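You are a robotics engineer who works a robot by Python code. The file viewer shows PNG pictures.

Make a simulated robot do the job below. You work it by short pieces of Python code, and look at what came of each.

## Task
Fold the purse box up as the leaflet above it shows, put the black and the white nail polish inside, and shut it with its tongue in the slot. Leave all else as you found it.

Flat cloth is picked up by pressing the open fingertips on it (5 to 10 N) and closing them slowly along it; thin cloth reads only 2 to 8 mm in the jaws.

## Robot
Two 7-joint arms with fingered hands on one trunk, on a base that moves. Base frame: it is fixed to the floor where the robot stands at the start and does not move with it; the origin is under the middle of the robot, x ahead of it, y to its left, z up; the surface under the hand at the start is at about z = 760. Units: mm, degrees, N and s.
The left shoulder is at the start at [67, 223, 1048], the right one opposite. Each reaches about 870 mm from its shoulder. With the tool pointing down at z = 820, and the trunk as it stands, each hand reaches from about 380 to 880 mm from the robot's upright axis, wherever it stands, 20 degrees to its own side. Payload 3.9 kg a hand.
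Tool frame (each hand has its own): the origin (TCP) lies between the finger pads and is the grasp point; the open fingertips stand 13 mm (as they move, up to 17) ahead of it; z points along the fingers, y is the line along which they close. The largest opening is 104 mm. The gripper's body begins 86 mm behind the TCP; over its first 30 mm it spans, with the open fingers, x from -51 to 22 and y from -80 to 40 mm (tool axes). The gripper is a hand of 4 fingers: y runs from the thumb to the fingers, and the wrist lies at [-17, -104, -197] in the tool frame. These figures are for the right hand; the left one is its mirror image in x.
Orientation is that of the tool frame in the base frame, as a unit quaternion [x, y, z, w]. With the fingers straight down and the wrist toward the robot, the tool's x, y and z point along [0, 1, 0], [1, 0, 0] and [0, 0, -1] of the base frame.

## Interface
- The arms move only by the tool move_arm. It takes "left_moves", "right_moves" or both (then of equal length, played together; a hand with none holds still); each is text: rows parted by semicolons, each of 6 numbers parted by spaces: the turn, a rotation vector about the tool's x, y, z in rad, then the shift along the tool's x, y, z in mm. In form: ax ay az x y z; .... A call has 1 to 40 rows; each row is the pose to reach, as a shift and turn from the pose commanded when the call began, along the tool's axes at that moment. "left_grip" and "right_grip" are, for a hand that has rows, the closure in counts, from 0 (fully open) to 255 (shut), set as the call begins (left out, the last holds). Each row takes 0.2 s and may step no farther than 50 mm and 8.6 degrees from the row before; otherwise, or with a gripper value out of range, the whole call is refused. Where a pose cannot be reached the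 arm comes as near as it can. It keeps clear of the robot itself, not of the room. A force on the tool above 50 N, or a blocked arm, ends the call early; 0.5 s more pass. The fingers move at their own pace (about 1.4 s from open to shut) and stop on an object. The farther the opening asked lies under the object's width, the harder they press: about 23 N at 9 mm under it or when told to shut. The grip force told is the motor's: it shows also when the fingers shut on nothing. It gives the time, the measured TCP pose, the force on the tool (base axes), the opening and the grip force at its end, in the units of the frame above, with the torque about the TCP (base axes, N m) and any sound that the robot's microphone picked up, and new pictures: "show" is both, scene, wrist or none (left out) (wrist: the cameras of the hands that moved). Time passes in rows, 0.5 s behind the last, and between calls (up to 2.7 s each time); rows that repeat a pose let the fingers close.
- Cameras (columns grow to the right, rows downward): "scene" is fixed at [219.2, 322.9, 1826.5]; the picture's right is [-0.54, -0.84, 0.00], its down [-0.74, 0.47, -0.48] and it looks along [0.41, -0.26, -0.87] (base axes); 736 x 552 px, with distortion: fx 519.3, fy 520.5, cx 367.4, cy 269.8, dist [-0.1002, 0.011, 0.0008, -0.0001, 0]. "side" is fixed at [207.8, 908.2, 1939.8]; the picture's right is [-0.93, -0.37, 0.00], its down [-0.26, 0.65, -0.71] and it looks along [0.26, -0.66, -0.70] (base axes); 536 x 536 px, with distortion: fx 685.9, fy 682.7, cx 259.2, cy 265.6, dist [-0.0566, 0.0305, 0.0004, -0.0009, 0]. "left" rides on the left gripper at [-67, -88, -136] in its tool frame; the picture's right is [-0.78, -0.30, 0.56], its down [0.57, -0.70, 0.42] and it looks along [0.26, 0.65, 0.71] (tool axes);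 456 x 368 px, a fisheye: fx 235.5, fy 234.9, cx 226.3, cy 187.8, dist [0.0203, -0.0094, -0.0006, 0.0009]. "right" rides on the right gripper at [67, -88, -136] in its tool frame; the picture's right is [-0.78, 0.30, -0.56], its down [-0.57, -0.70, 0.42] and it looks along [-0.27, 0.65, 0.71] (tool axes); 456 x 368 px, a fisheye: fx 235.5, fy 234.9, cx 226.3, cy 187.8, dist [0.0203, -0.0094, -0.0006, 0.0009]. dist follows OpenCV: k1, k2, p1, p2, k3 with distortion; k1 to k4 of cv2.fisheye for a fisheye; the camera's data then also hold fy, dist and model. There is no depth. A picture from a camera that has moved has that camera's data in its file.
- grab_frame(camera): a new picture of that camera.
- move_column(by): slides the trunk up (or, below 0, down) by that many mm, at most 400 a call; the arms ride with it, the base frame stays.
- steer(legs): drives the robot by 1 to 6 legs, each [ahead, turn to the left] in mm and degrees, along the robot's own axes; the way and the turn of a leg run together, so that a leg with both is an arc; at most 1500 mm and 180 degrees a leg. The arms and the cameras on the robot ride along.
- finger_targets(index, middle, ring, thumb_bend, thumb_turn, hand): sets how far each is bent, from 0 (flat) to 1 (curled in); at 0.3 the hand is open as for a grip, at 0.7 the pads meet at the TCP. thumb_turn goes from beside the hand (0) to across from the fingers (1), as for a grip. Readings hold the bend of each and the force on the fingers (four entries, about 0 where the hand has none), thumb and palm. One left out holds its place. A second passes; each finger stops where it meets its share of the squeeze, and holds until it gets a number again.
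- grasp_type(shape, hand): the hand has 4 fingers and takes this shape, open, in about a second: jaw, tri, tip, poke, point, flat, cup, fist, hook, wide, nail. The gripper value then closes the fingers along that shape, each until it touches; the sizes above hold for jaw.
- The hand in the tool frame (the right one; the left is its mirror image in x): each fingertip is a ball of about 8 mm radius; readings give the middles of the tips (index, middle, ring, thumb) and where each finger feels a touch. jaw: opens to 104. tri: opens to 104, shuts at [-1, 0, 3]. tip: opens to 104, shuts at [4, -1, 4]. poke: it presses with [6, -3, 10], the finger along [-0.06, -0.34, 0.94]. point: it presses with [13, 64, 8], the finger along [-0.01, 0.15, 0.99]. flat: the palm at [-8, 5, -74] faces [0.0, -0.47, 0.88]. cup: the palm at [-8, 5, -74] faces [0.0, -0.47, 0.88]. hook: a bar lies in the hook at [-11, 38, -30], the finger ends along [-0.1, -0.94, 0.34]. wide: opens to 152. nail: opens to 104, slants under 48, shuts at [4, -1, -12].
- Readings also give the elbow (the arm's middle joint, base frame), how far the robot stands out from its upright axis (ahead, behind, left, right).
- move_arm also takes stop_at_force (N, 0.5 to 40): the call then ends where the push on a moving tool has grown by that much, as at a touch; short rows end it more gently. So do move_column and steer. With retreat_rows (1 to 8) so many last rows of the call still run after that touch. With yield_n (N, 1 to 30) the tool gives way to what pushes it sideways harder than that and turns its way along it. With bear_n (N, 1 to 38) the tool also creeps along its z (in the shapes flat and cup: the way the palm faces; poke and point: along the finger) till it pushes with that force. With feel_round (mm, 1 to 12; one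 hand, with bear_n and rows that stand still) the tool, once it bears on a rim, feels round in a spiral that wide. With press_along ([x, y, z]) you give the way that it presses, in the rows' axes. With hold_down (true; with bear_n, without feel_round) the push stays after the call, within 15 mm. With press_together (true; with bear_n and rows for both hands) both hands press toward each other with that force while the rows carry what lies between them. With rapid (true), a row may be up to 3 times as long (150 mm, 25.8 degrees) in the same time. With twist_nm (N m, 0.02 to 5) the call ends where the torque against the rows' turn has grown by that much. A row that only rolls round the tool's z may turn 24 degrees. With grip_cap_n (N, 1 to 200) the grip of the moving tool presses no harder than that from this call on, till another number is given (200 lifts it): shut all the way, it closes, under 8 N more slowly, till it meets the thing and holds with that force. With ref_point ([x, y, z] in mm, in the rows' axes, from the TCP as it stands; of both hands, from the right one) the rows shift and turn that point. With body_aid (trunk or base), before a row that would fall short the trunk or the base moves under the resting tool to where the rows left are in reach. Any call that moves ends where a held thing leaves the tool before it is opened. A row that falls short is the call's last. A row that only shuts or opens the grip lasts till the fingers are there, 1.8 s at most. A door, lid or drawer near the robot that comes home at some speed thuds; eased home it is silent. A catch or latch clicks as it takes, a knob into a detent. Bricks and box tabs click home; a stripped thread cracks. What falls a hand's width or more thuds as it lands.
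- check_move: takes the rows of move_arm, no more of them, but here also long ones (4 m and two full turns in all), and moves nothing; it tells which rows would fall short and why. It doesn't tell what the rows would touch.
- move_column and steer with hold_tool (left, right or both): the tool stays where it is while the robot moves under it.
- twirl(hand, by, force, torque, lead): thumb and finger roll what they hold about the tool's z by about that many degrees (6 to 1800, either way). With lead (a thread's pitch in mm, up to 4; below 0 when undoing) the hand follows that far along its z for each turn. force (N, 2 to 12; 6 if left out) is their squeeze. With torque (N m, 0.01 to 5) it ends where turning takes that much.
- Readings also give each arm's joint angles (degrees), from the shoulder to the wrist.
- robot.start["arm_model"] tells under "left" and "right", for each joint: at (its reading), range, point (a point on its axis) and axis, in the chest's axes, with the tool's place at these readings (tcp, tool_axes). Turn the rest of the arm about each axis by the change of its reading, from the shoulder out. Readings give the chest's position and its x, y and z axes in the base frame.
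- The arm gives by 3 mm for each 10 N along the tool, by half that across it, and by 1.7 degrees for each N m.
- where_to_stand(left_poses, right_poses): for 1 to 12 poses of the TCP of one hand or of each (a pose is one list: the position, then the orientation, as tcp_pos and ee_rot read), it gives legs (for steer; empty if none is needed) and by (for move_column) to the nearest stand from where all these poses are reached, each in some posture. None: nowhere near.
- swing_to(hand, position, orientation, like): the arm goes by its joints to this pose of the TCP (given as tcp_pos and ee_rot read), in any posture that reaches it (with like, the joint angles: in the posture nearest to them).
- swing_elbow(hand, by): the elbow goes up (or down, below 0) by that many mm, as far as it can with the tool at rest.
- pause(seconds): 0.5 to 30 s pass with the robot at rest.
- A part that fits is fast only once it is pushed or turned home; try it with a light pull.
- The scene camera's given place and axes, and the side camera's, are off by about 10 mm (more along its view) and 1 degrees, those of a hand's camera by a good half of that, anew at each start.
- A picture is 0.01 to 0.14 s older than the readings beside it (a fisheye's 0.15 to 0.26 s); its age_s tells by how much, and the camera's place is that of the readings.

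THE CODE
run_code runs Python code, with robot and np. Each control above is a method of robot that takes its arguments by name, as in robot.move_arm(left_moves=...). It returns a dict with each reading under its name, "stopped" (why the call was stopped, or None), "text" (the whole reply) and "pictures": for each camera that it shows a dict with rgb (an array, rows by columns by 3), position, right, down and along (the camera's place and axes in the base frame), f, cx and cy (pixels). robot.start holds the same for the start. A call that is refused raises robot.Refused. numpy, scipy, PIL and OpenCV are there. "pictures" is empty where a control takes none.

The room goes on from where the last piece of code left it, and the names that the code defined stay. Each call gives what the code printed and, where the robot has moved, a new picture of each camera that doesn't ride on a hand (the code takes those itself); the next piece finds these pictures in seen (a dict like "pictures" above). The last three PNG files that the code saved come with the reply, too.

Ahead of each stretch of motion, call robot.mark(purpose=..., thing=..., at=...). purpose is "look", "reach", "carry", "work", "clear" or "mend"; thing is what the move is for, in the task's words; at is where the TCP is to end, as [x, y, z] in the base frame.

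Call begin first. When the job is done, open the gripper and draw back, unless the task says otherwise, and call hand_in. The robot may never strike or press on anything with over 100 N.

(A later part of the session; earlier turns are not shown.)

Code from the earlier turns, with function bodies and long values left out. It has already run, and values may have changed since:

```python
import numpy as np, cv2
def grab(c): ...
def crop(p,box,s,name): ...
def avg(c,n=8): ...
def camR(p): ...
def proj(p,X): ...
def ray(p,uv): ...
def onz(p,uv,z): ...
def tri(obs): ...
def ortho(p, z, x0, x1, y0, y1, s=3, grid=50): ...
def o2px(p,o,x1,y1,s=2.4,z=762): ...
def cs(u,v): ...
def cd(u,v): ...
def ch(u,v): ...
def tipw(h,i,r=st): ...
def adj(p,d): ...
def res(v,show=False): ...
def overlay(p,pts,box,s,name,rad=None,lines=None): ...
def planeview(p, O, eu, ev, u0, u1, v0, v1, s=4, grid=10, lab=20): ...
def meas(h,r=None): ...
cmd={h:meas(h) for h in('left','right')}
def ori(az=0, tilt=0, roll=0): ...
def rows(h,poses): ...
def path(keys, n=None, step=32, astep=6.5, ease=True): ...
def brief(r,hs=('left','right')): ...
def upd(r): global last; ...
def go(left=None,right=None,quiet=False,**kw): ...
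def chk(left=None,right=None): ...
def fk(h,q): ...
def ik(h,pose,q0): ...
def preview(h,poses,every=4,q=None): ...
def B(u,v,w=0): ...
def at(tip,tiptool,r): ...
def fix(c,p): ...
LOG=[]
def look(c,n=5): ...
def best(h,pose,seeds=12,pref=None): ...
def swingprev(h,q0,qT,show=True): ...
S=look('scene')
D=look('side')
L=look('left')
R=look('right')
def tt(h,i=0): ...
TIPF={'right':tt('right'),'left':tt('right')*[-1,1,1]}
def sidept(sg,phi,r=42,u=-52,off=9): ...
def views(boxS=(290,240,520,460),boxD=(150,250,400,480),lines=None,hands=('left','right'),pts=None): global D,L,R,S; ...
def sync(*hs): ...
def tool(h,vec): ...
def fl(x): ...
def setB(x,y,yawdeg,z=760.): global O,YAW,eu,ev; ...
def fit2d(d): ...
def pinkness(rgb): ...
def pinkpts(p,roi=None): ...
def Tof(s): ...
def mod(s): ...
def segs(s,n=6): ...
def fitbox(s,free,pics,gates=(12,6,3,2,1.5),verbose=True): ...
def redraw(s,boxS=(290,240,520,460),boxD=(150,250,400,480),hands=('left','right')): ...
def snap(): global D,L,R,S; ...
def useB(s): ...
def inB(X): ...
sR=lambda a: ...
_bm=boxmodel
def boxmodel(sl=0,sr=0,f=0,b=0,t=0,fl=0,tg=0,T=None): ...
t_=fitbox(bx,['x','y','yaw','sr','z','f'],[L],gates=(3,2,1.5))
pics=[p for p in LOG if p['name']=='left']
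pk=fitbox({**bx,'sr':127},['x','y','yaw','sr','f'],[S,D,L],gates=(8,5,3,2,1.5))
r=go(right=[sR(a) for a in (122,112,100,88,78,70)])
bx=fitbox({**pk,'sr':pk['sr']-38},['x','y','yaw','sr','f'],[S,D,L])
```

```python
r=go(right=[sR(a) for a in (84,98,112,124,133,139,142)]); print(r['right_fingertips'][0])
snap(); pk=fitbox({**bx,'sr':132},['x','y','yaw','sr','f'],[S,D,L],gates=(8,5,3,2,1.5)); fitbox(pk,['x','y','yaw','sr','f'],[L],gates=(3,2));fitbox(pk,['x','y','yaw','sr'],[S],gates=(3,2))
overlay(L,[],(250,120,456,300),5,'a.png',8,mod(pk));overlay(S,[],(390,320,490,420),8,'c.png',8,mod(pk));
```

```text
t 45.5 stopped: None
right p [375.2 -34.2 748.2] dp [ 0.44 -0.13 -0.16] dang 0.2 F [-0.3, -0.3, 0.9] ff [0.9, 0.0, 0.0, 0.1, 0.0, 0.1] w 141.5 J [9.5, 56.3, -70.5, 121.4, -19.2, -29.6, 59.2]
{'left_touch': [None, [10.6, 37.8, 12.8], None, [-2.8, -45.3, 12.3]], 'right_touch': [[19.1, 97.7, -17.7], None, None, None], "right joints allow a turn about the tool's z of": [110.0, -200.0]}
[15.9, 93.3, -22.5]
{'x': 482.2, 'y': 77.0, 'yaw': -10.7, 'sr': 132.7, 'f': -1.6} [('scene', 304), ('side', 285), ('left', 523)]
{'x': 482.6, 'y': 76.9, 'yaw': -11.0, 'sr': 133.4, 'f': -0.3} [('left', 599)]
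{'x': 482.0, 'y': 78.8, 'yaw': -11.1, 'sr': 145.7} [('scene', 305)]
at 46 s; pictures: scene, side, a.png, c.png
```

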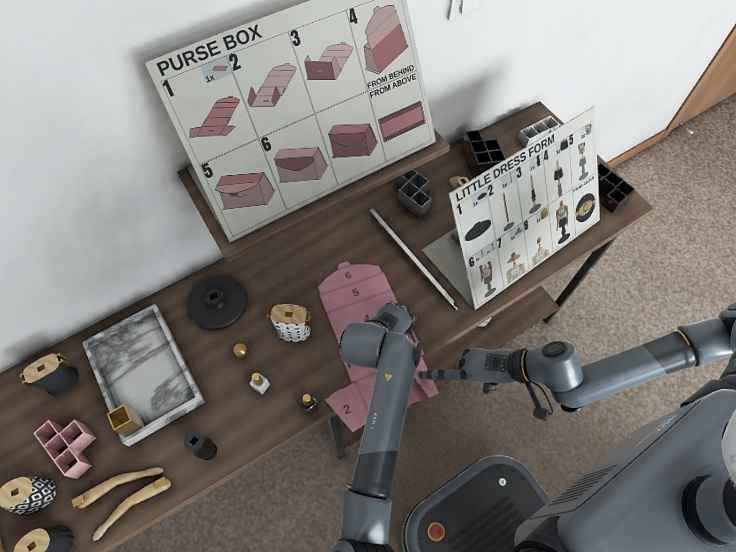

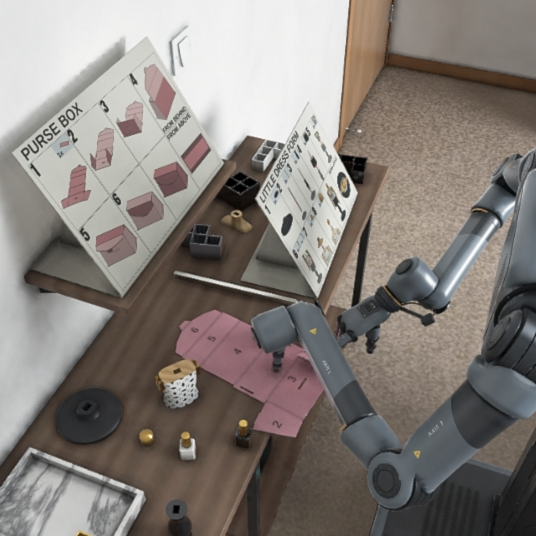

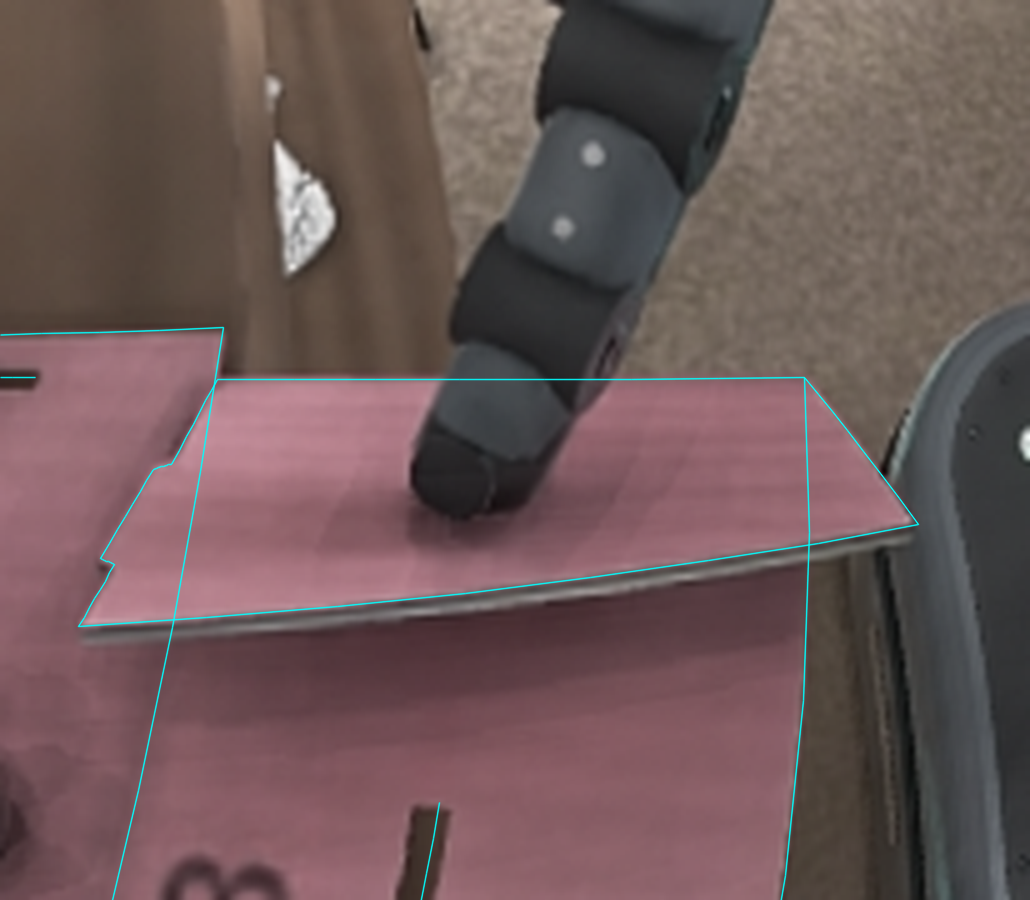

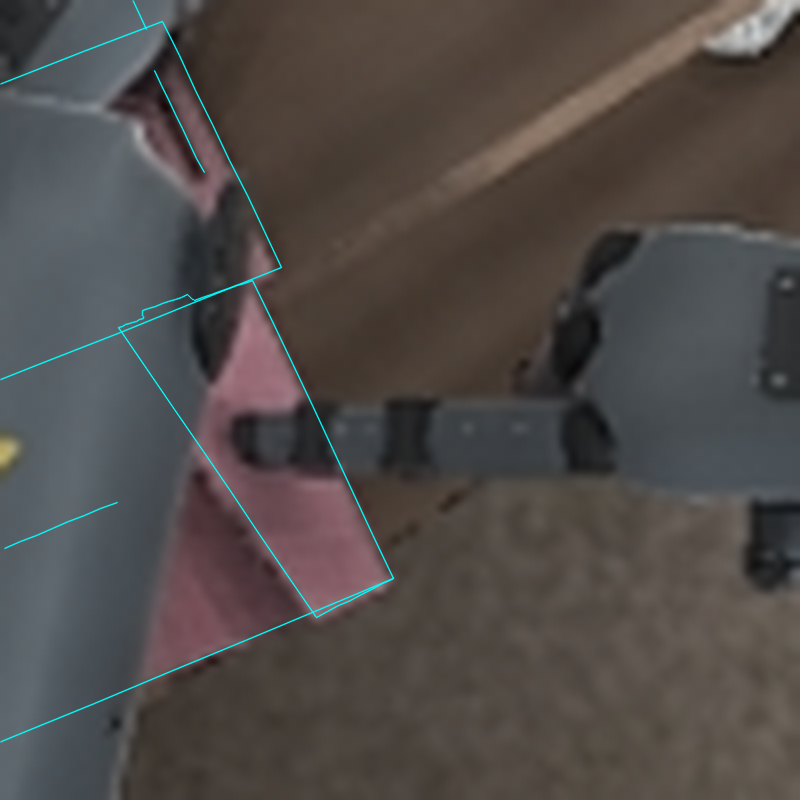

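```python
r=go(right=[sR(a) for a in (134,122,110,98,86,76)])
snap(); bx=fitbox({**pk,'sr':91},['x','y','yaw','sr','f'],[S,D,L],gates=(8,5,3,2,1.5)); t_=fitbox(bx,['x','y','z','yaw','sr','f'],[L],gates=(3,2));fitbox(bx,['x','y','yaw','sr'],[S],gates=(3,2))
overlay(L,[],(250,80,456,260),5,'b.png',8,mod(t_));overlay(S,[],(390,320,490,420),8,'c.png',8,mod(bx));
```

```text
t 47.2 stopped: None
right p [366.8 -79.2 749. ] dp [ 1.02  0.95 -0.21] dang 0.1 F [-0.2, -0.9, -0.5] ff [0.1, 0.0, 0.0, 0.0, 0.0, 0.0] w 144.3 J [3.2, 63.6, -65.3, 123.3, -21.6, -22.9, 60.8]
{'left_touch': [None, [11.1, 37.3, 12.8], None, [-4.5, -43.9, 11.5]], "right joints allow a turn about the tool's z of": [120.0, -230.0]}
{'x': 482.4, 'y': 78.0, 'yaw': -11.0, 'sr': 89.9, 'f': -1.6} [('scene', 331), ('side', 301), ('left', 541)]
{'x': 482.5, 'y': 77.4, 'z': 760.6, 'yaw': -11.2, 'sr': 90.5, 'f': -1.4} [('left', 552)]
{'x': 482.1, 'y': 79.3, 'yaw': -11.2, 'sr': 88.6} [('scene', 331)]
at 47 s; pictures: scene, side, b.png, c.png
```

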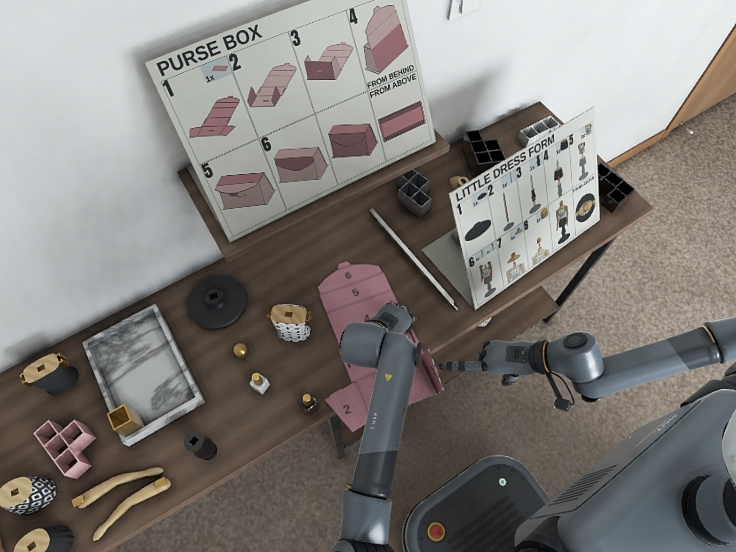

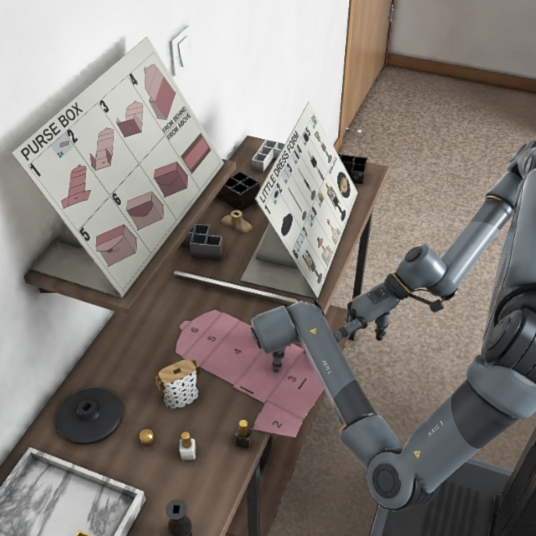

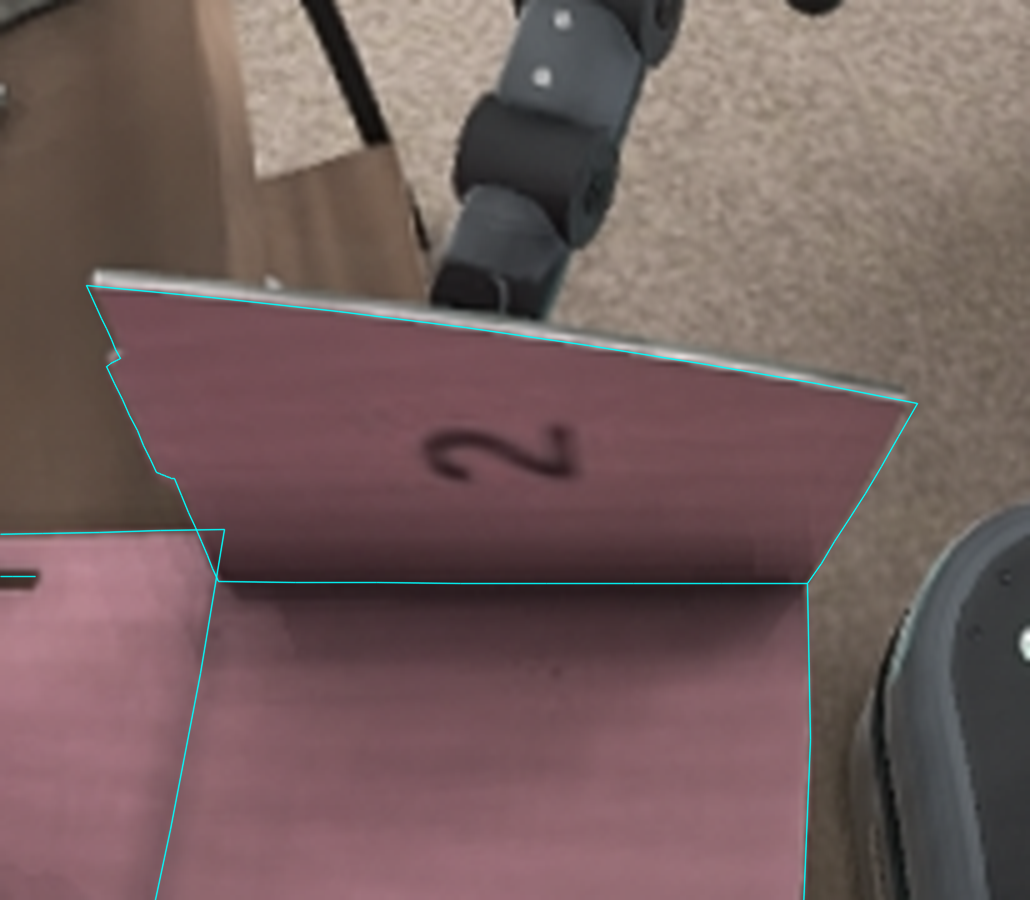

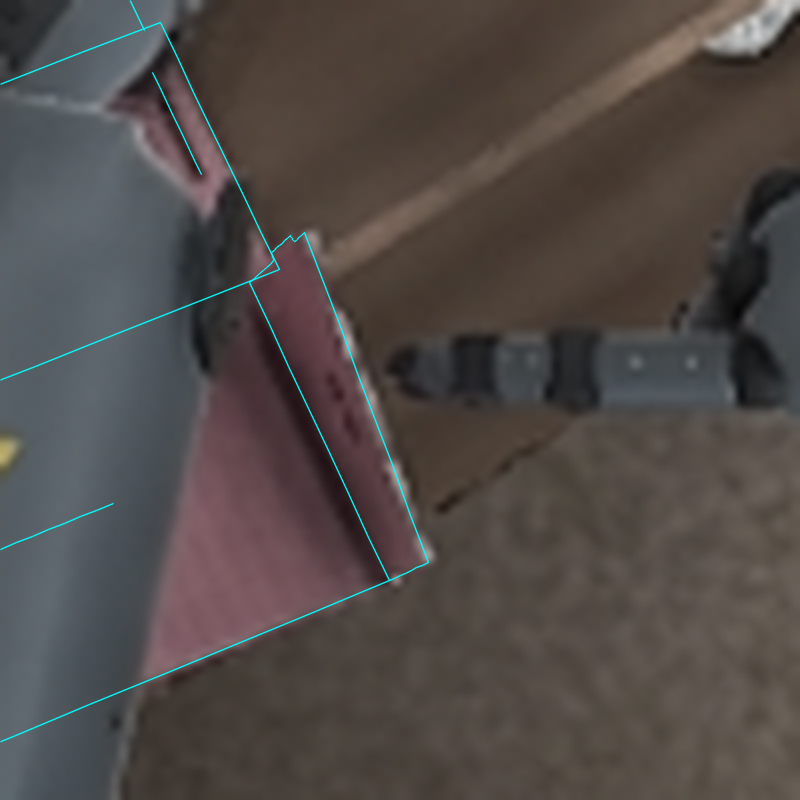

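```python
useB(bx)
rLf=ori(-42,22)
sL=lambda a,r_=41,u_=-56:at(sidept(1,a,r_,u_,13.3),TIPF['left'],rLf)
robot.mark(purpose='reach',thing='purse box: left side flap (2), right hand to hold the base',at=fl(sL(-18)[0]))
p,q=cmd['left']
pl=path([cmd['left'],(p+[-3,8,45],q),(np.array([460,150,850.]),ori(-52,8)),(np.array([385,255,820.]),ori(-44,16))])
pr=path([cmd['right'],(cmd['right'][0]+[-5,-25,50],ori(48,14)),(np.array([420,-70,880.]),ori(62,6)),(np.array([480,0,890.]),ori(74,2))],n=len(pl)+2)
chk(pl,pr); preview('left',pl); preview('right',pr)
for a,b in zip(pl,pr): print(np.round(a[0]),np.round(b[0]),np.round(b[0]+b[1].apply(TIPF['right'])))
```

```text
every row is in reach
left fingertips at the last pose, as now bent (base frame): [[405.0, 222.0, 827.0], [419.0, 237.0, 827.0], [435.0, 252.0, 831.0], [359.0, 280.0, 807.0]]
right fingertips at the last pose, as now bent (base frame): [[491.0, 96.0, 918.0], [489.0, -12.0, 946.0], [506.0, -20.0, 950.0], [464.0, -58.0, 887.0]]
0 [ 20.  28. -37. 105.  46. -65. -18.] err 0.0 elb [195. 334. 948.] wr [487. 141. 981.]
4 [  9.  35. -27. 122.  47. -68. -14.] err 0.0 elb [144. 376. 952.] wr [ 440.  205. 1029.]
8 [-23.  41.  -3. 136.  58. -56. -26.] err 0.0 elb [-14. 407. 978.] wr [ 329.  333. 1008.]
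11 [-34.  39.   4. 136.  67. -51. -38.] err 0.0 elb [-66. 398. 995.] wr [286. 374. 980.]
0 [  4.  66. -65. 125. -20. -22.  61.] err 0.0 elb [  95. -477. 1048.] wr [ 270. -206.  921.]
4 [ 15.  81. -70. 137.  -7. -22.  57.] err 0.0 elb [ 124. -501. 1121.] wr [ 285. -226.  985.]
8 [ 60.  77. -86. 137.  49. -28.  25.] err 0.0 elb [ 235. -470. 1186.] wr [ 393. -178. 1069.]
12 [ 72.  63. -88. 124.  71. -32.   9.] err 0.0 elb [ 300. -418. 1191.] wr [ 456. -121. 1082.]
13 [ 73.  61. -88. 122.  74. -33.   7.] err 0.0 elb [ 309. -408. 1191.] wr [ 465. -112. 1083.]
[522.  38. 786.] [364. -87. 758.] [411. -13. 805.]
[521.  41. 804.] [362. -94. 768.] [409. -20. 815.]
[518.  47. 819.] [ 361. -101.  781.] [407. -26. 827.]
[510.  64. 831.] [ 361. -105.  797.] [406. -29. 843.]
[493.  95. 842.] [ 364. -103.  816.] [406. -25. 860.]
[471. 133. 849.] [377. -97. 840.] [415. -15. 881.]
[451. 165. 850.] [396. -86. 863.] [429.  -1. 901.]
[432. 192. 846.] [415. -74. 878.] [444.  15. 912.]
[416. 215. 839.] [431. -61. 883.] [455.  30. 915.]
[403. 232. 832.] [445. -46. 886.] [464.  47. 917.]
[393. 245. 826.] [456. -31. 888.] [473.  62. 918.]
[385. 255. 820.] [466. -19. 889.] [479.  75. 918.]
at 47 s; pictures: scene, side
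```

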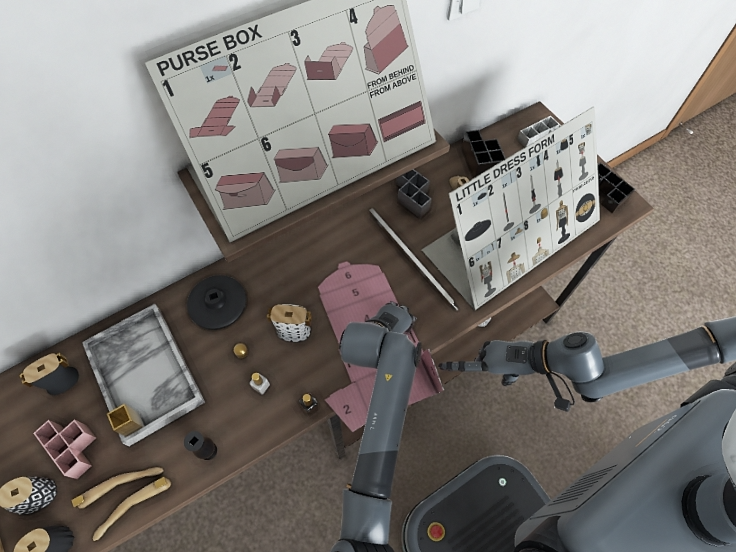

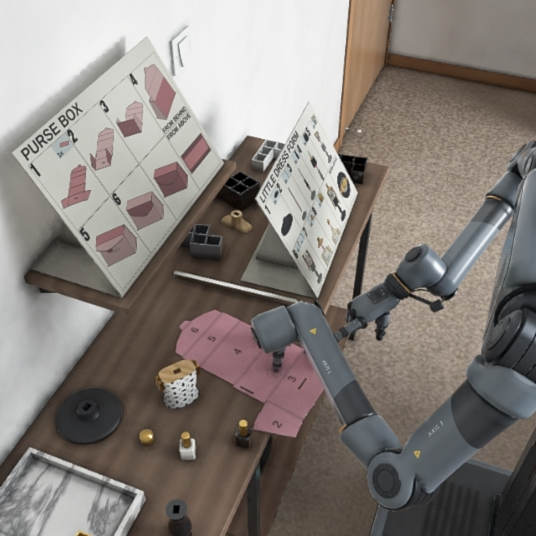

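```python
r=go(pl,pr,right_grip=120); print(r['right_shape'],r['right_fingertips'])
r=upd(robot.finger_targets(index=0,middle=1,ring=1,thumb_bend=0.3,hand='left')); print(r['left_fingertips'],r['right_fingertips'])
snap(); bx=fitbox(bx,['x','y','yaw','sr','f'],[S,D,L,R]); 
for p in (S,D,L,R): fitbox(bx,['x','y','yaw','sr'],[p],gates=(3,2))
redraw(bx)
```

```text
t 50.5 stopped: None
left p [388.2 255.  821.2] dp [3.2 0.  1.2] dang 0.3 F [0.2, 0.4, -1.1] ff [0.0, 0.0, 0.0, 0.0, 0.1, 0.1] w 61.7 J [-33.6, 41.6, 3.8, 135.9, 68.0, -49.3, -36.6]
right p [481.6   0.5 889.8] dp [ 1.6  0.5 -0.2] dang 0.4 F [-0.1, 0.5, -0.8] ff [0.0, 0.0, 0.1, 0.1, 0.0, 0.1] w 54.5 J [78.6, 60.8, -93.7, 121.9, 74.5, -28.9, 8.7]
{"left joints allow a turn about the tool's z of": [200.0, -60.0], "right joints allow a turn about the tool's z of": [150.0, 0.0]}
jaw [[9.5, 34.5, 3.9], [-10.5, 34.7, 4.8], [-32.8, 34.6, 0.8], [0.1, -35.7, 3.1]]
[[-13.8, 75.8, -6.8], [11.0, 3.2, -8.1], [29.9, 2.7, -9.2], [3.2, -59.7, 0.8]] [[9.5, 34.5, 3.9], [-10.5, 34.7, 4.8], [-32.8, 34.6, 0.8], [0.1, -35.7, 3.1]]
{'x': 482.5, 'y': 79.1, 'yaw': -11.1, 'sr': 88.5, 'f': -0.4} [('scene', 368), ('side', 380), ('left', 354), ('right', 559)]
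{'x': 481.8, 'y': 79.6, 'yaw': -11.2, 'sr': 88.5} [('scene', 368)]
{'x': 482.0, 'y': 80.2, 'yaw': -11.4, 'sr': 88.9} [('side', 384)]
{'x': 485.2, 'y': 77.5, 'yaw': -11.9, 'sr': 89.1} [('left', 355)]
{'x': 482.6, 'y': 78.9, 'yaw': -11.0, 'sr': 87.8} [('right', 560)]
at 52 s; pictures: scene, side, a.png, b.png, c.png
```

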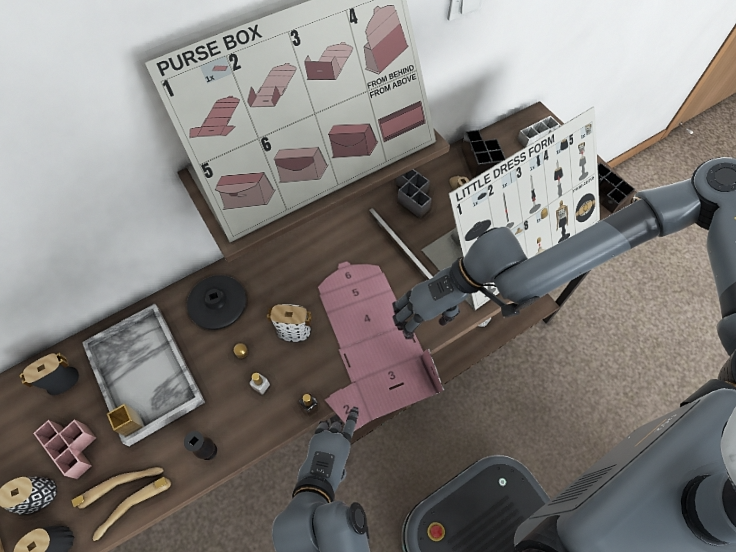

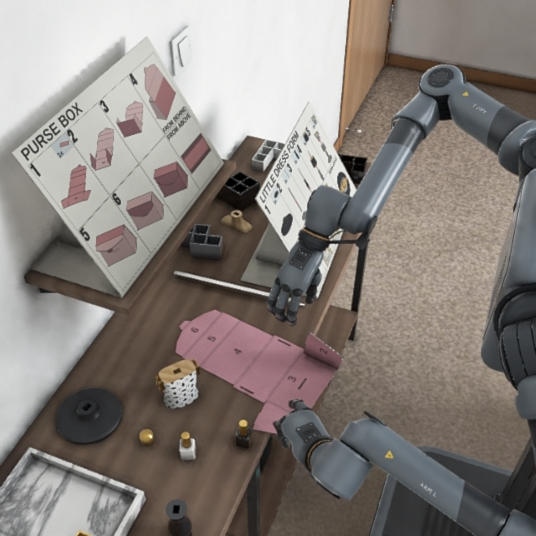

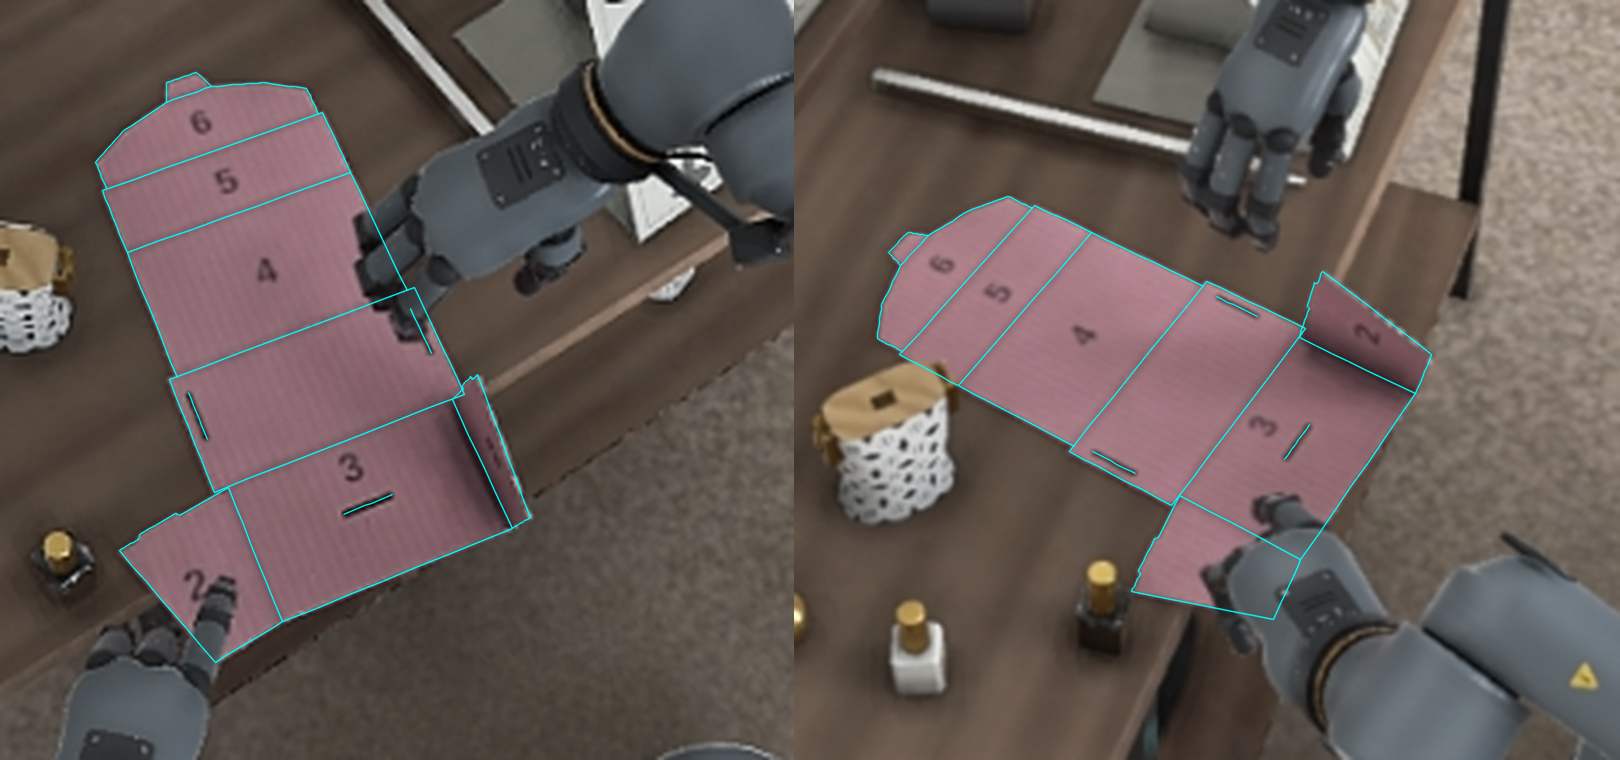

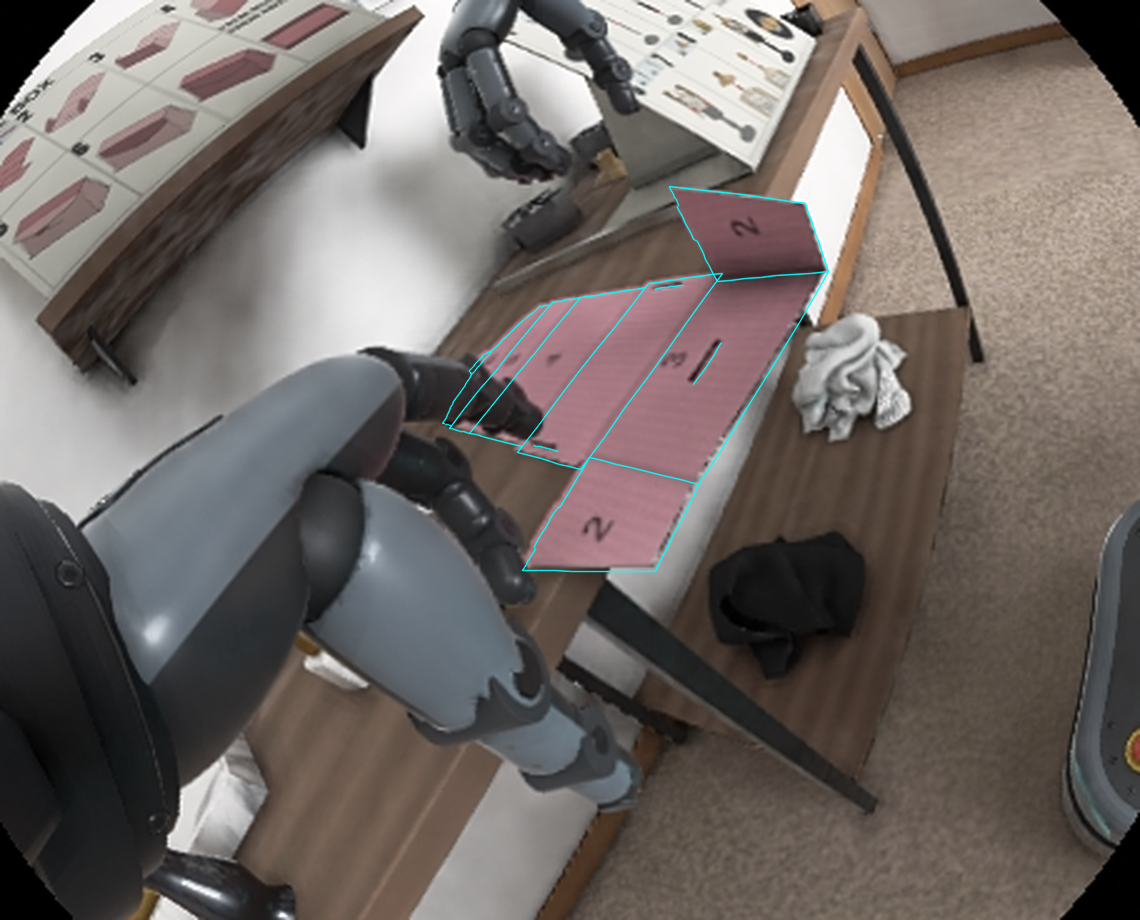

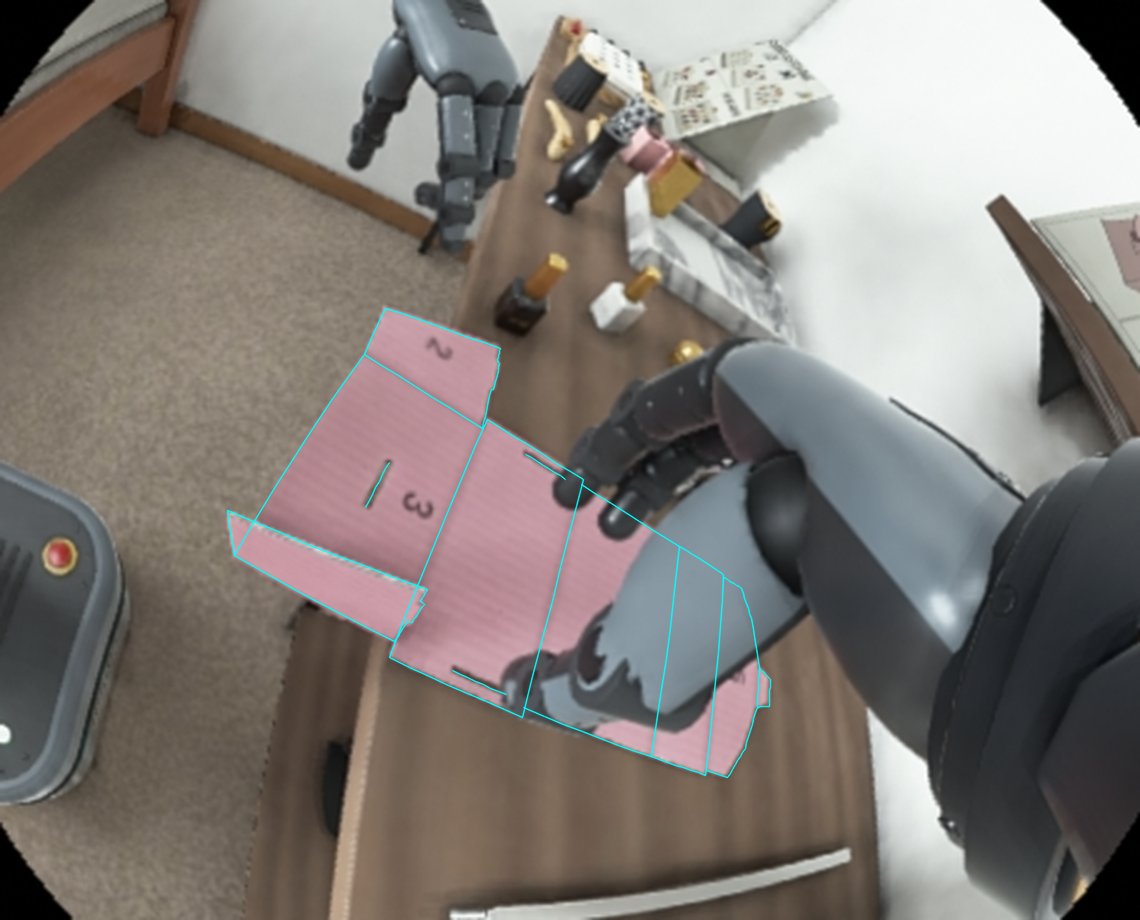

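```python
useB(bx)
rHr=ori(76,0.5)
hp=B(46,6,0)
pr=path([cmd['right'],(np.array([hp[0]-8,hp[1]-8,855]),rHr),(np.array([hp[0],hp[1],815]),rHr),(np.array([hp[0],hp[1],780.]),rHr)],n=10)+[(np.array([hp[0],hp[1],z]),rHr) for z in (777,775,773.5,772.3,771.6)]
pl=path([cmd['left'],at([395,243,800],TIPF['left'],ori(-43,20)),at([390,250,742],TIPF['left'],rLf),at([420,218,734],TIPF['left'],rLf),sL(-17,40,-57)],n=15)
rr_=chk(pl,pr); preview('left',pl); preview('right',pr)
for a in pl: print(np.round(inB(a[0]+a[1].apply(TIPF['left']))),end='')
```

```text
every row is in reach
left fingertips at the last pose, as now bent (base frame): [[442.0, 207.0, 714.0], [408.0, 272.0, 687.0], [421.0, 286.0, 688.0], [362.0, 303.0, 655.0]]
right fingertips at the last pose, as now bent (base frame): [[529.0, 112.0, 768.0], [549.0, 107.0, 768.0], [571.0, 102.0, 772.0], [521.0, 41.0, 768.0]]
0 [-35.  41.   5. 135.  70. -48. -39.] err 0.0 elb [ -70.  405. 1005.] wr [280. 382. 974.]
4 [-40.  39.   9. 128.  83. -47. -56.] err 0.0 elb [ -92.  394. 1011.] wr [250. 422. 929.]
8 [-36.  32.   7. 111.  93. -47. -78.] err 0.0 elb [-82. 366. 981.] wr [228. 442. 831.]
12 [-29.  30.  -0. 110.  84. -43. -71.] err 0.0 elb [-51. 359. 959.] wr [270. 400. 820.]
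14 [-27.  29.  -2. 109.  81. -42. -68.] err 0.0 elb [-40. 358. 953.] wr [285. 390. 821.]
0 [ 79.  59. -94. 120.  75. -29.   9.] err 0.0 elb [ 321. -394. 1209.] wr [ 471. -101. 1082.]
4 [ 79.  44. -94. 105.  79. -30.   4.] err 0.0 elb [ 357. -331. 1184.] wr [ 510.  -41. 1054.]
8 [ 74.  36. -96.  94.  77. -26.   1.] err 0.0 elb [ 361. -303. 1143.] wr [519. -31. 984.]
12 [ 73.  34. -97.  92.  77. -25.   0.] err 0.0 elb [ 360. -299. 1134.] wr [519. -31. 969.]
14 [ 73.  34. -97.  92.  77. -24.   0.] err 0.0 elb [ 360. -298. 1133.] wr [519. -31. 967.]
[-74.  99. 103.][-81. 106.  98.][-88. 114.  90.][-97. 123.  80.][-106.  133.   67.][-114.  141.   51.][-119.  145.   32.][-122.  148.    4.][-124.  150.  -17.][-117.  144.  -23.][-98. 131. -26.][-84. 122. -27.][-74. 116. -27.][-65. 113. -26.][-57. 109. -25.]
at 52 s; pictures: scene, side
```

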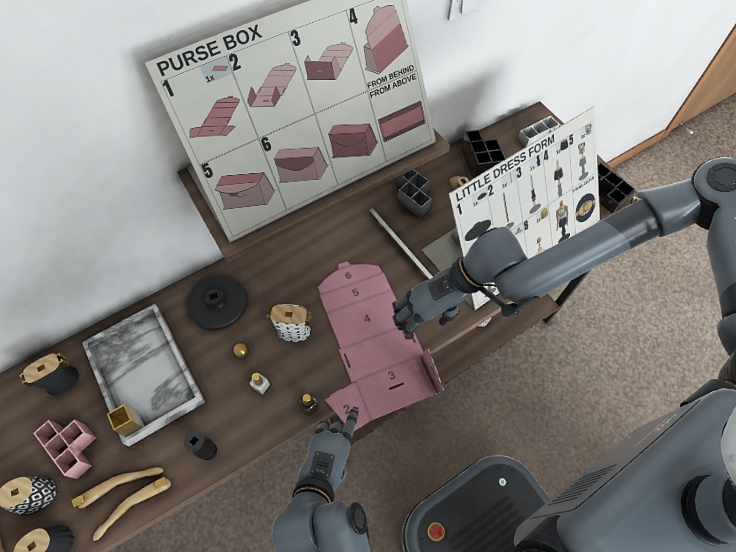

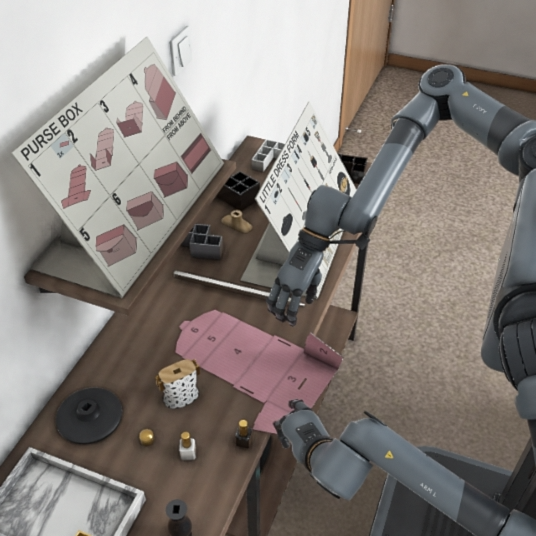

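```python
r=go(pl,pr); print(r['left_fingertips'],r['right_fingertips'])
snap(); bx=fitbox(bx,['x','y','yaw','sr','f'],[S,D,L,R]); redraw(bx)
```

```text
t 55.2 stopped: None
left p [400.6 263.2 680.4] dp [-0.06 -0.28  2.25] dang 0.2 F [0.6, 0.1, -0.8] ff [0.0, 0.1, 0.1, 0.1, 0.1, 0.0] w 143.9 J [-27.0, 31.0, -2.8, 110.2, 81.3, -40.7, -66.6]
right p [530.3  76.9 774.7] dp [1.5  0.77 3.1 ] dang 0.3 F [-0.1, 0.4, 7.3] ff [0.0, 0.0, 0.0, 0.1, 6.9, 0.1] w 56.1 J [73.3, 34.4, -97.0, 92.1, 76.9, -24.9, 0.7]
{'right_touch': [None, None, None, [3.6, -41.7, 12.8]], "left joints allow a turn about the tool's z of": [290.0, -50.0], "right joints allow a turn about the tool's z of": [0.0, 0.0]}
[[-17.2, 95.6, -25.4], [11.3, -6.8, -55.4], [30.2, -10.6, -61.3], [3.2, -59.7, 0.8]] [[9.5, 34.5, 3.9], [-10.5, 34.7, 4.8], [-32.8, 34.6, 0.8], [0.4, -37.2, 2.8]]
{'x': 482.5, 'y': 79.3, 'yaw': -11.2, 'sr': 89.3, 'f': -0.6} [('scene', 360), ('side', 366), ('left', 228), ('right', 786)]
at 55 s; pictures: scene, side, a.png, b.png, c.png
```

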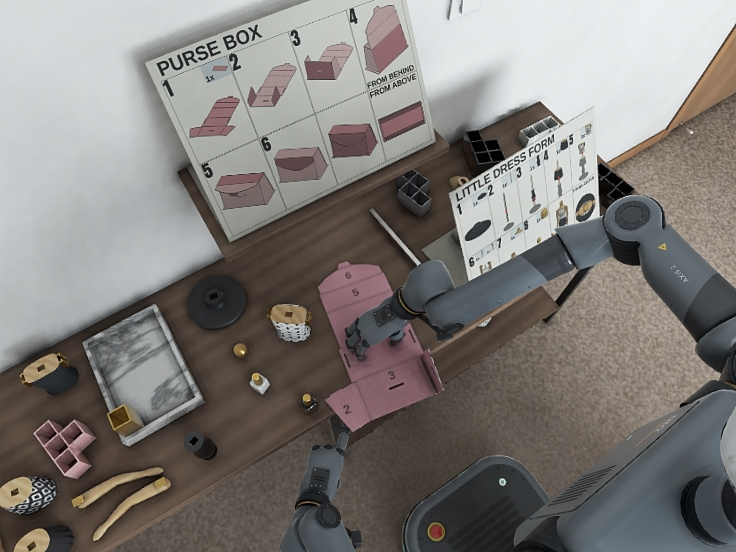

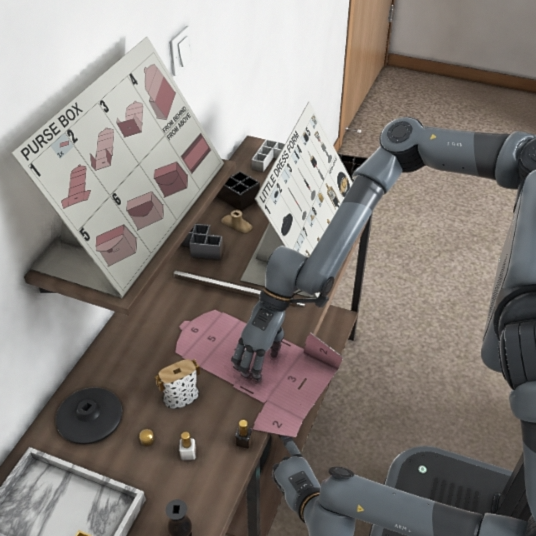

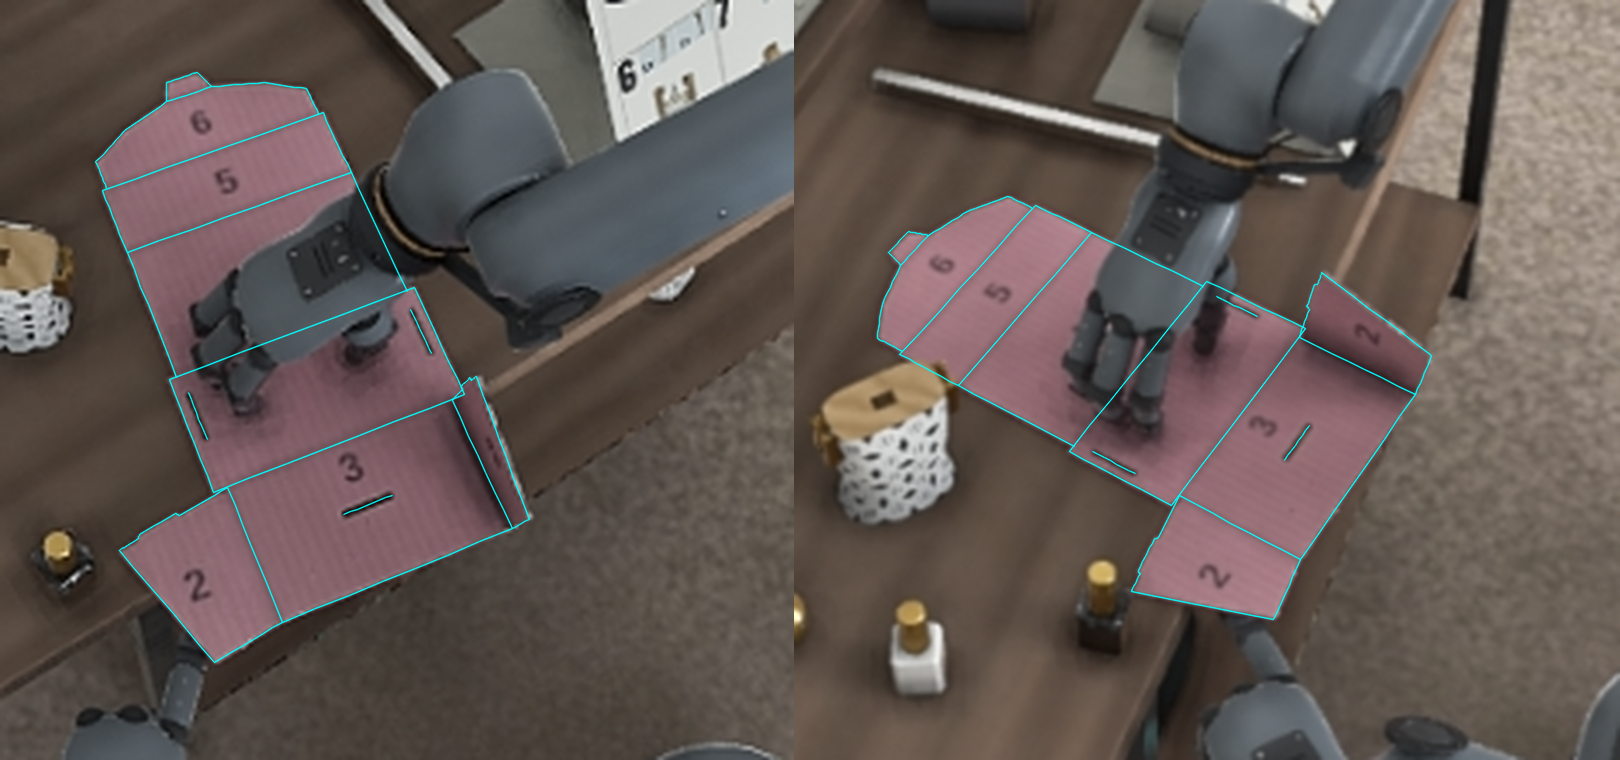

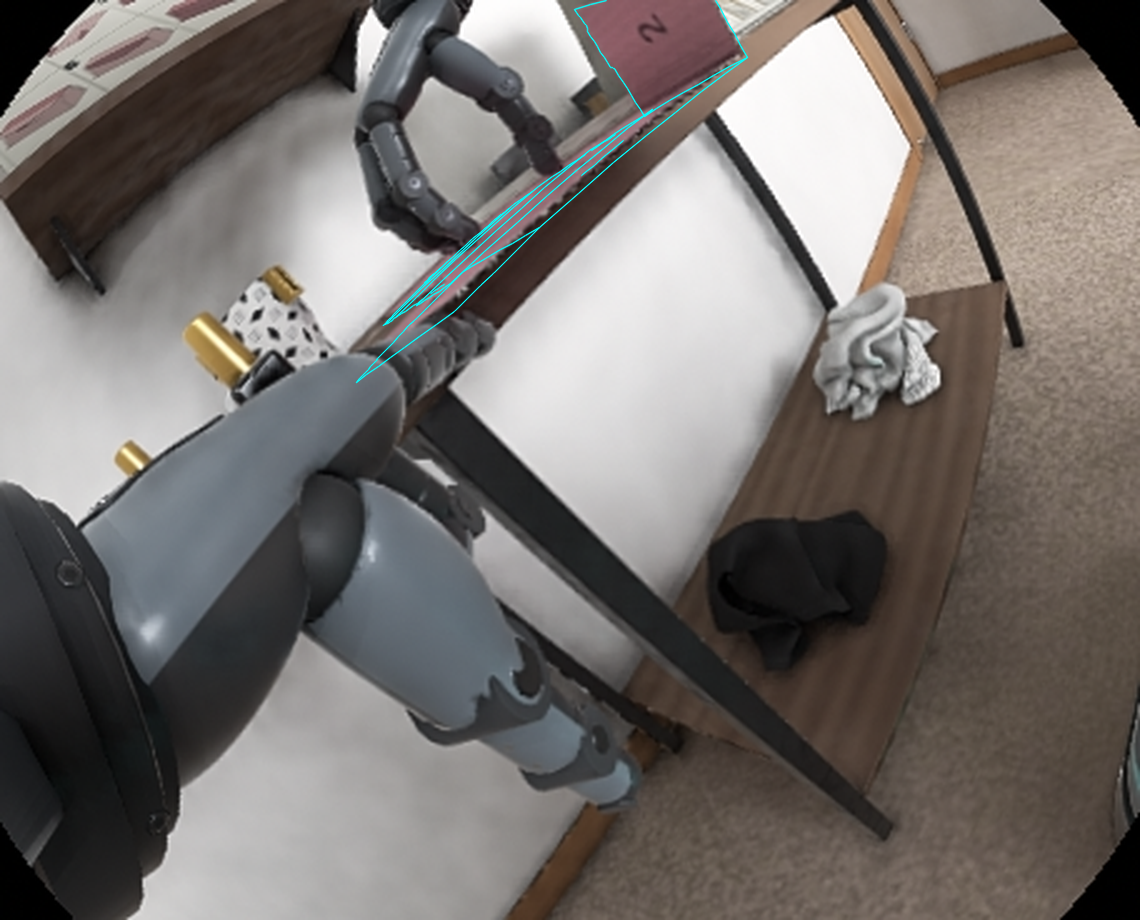

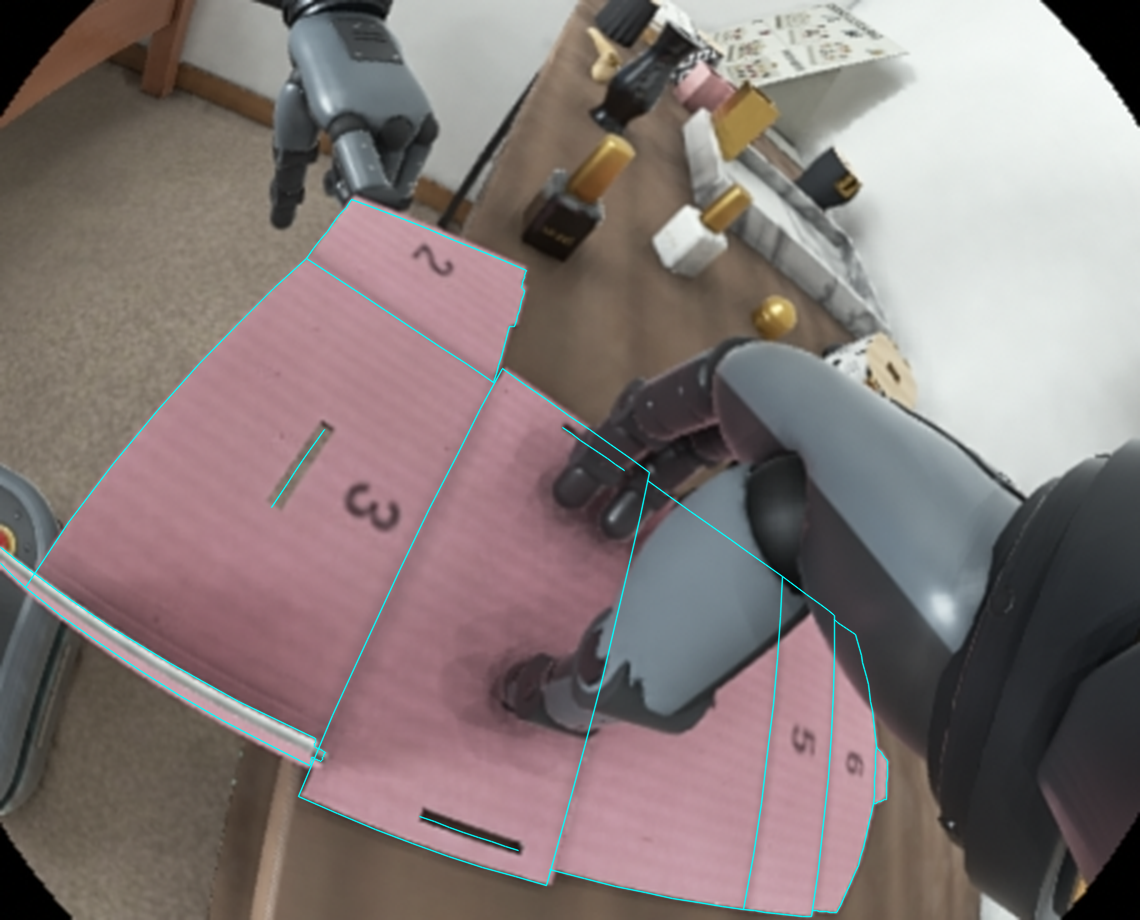

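```python
useB(bx)
TIPF['left']=tt('left')
robot.mark(purpose='work',thing='purse box: fold the left side flap (2) up',at=fl(sL(135)[0]))
hold=(np.array([hp[0],hp[1],771.0]),ori(76,-0.7))
ph=np.r_[np.linspace(-9,118,13),126,131,134]
r=go([sL(a,40.5,-55) for a in ph],[hold]); print(r['left_fingertips'][0])
snap(); pk=fitbox({**bx,'sl':125},['x','y','yaw','sl','f'],[S,D,L,R],gates=(12,8,5,3,2,1.5)); 
for p in (S,D,R): fitbox(pk,['x','y','yaw','sl','f'],[p],gates=(3,2))
redraw(pk)
```

```text
t 58.8 stopped: None
left p [393.1 211.2 739.5] dp [0.9  0.15 0.49] dang 0.1 F [-0.3, 1.4, 0.2] ff [0.8, 0.0, 0.0, 0.1, 0.1, 0.1] w 146.1 J [-31.9, 30.4, -7.0, 125.3, 64.6, -39.6, -49.2]
right p [530.6  76.4 774.5] dp [1.8  0.27 3.5 ] dang 0.6 F [0.3, -0.3, 5.3] ff [1.6, 3.7, 0.0, 0.1, 0.0, 0.0] w 54.7 J [73.6, 34.1, -97.1, 91.8, 77.5, -25.5, 0.5]
{'left_touch': [[-22.1, 99.1, -21.2], None, None, None], 'right_touch': [[15.0, 36.9, 12.8], [-11.1, 34.4, 13.1], None, None], "left joints allow a turn about the tool's z of": [270.0, -40.0], "right joints allow a turn about the tool's z of": [0.0, 0.0]}
[-16.7, 98.8, -26.6]
{'x': 483.6, 'y': 78.4, 'yaw': -10.6, 'sl': 123.9, 'f': -0.6} [('scene', 324), ('side', 323), ('left', 217), ('right', 765)]
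{'x': 482.7, 'y': 78.0, 'yaw': -10.5, 'sl': 134.6, 'f': -0.7} [('scene', 324)]
{'x': 483.0, 'y': 79.5, 'yaw': -10.9, 'sl': 123.9, 'f': -0.7} [('side', 325)]
{'x': 484.3, 'y': 78.2, 'yaw': -10.5, 'sl': 124.3, 'f': 0.2} [('right', 784)]
at 59 s; pictures: scene, side, a.png, b.png, c.png
```

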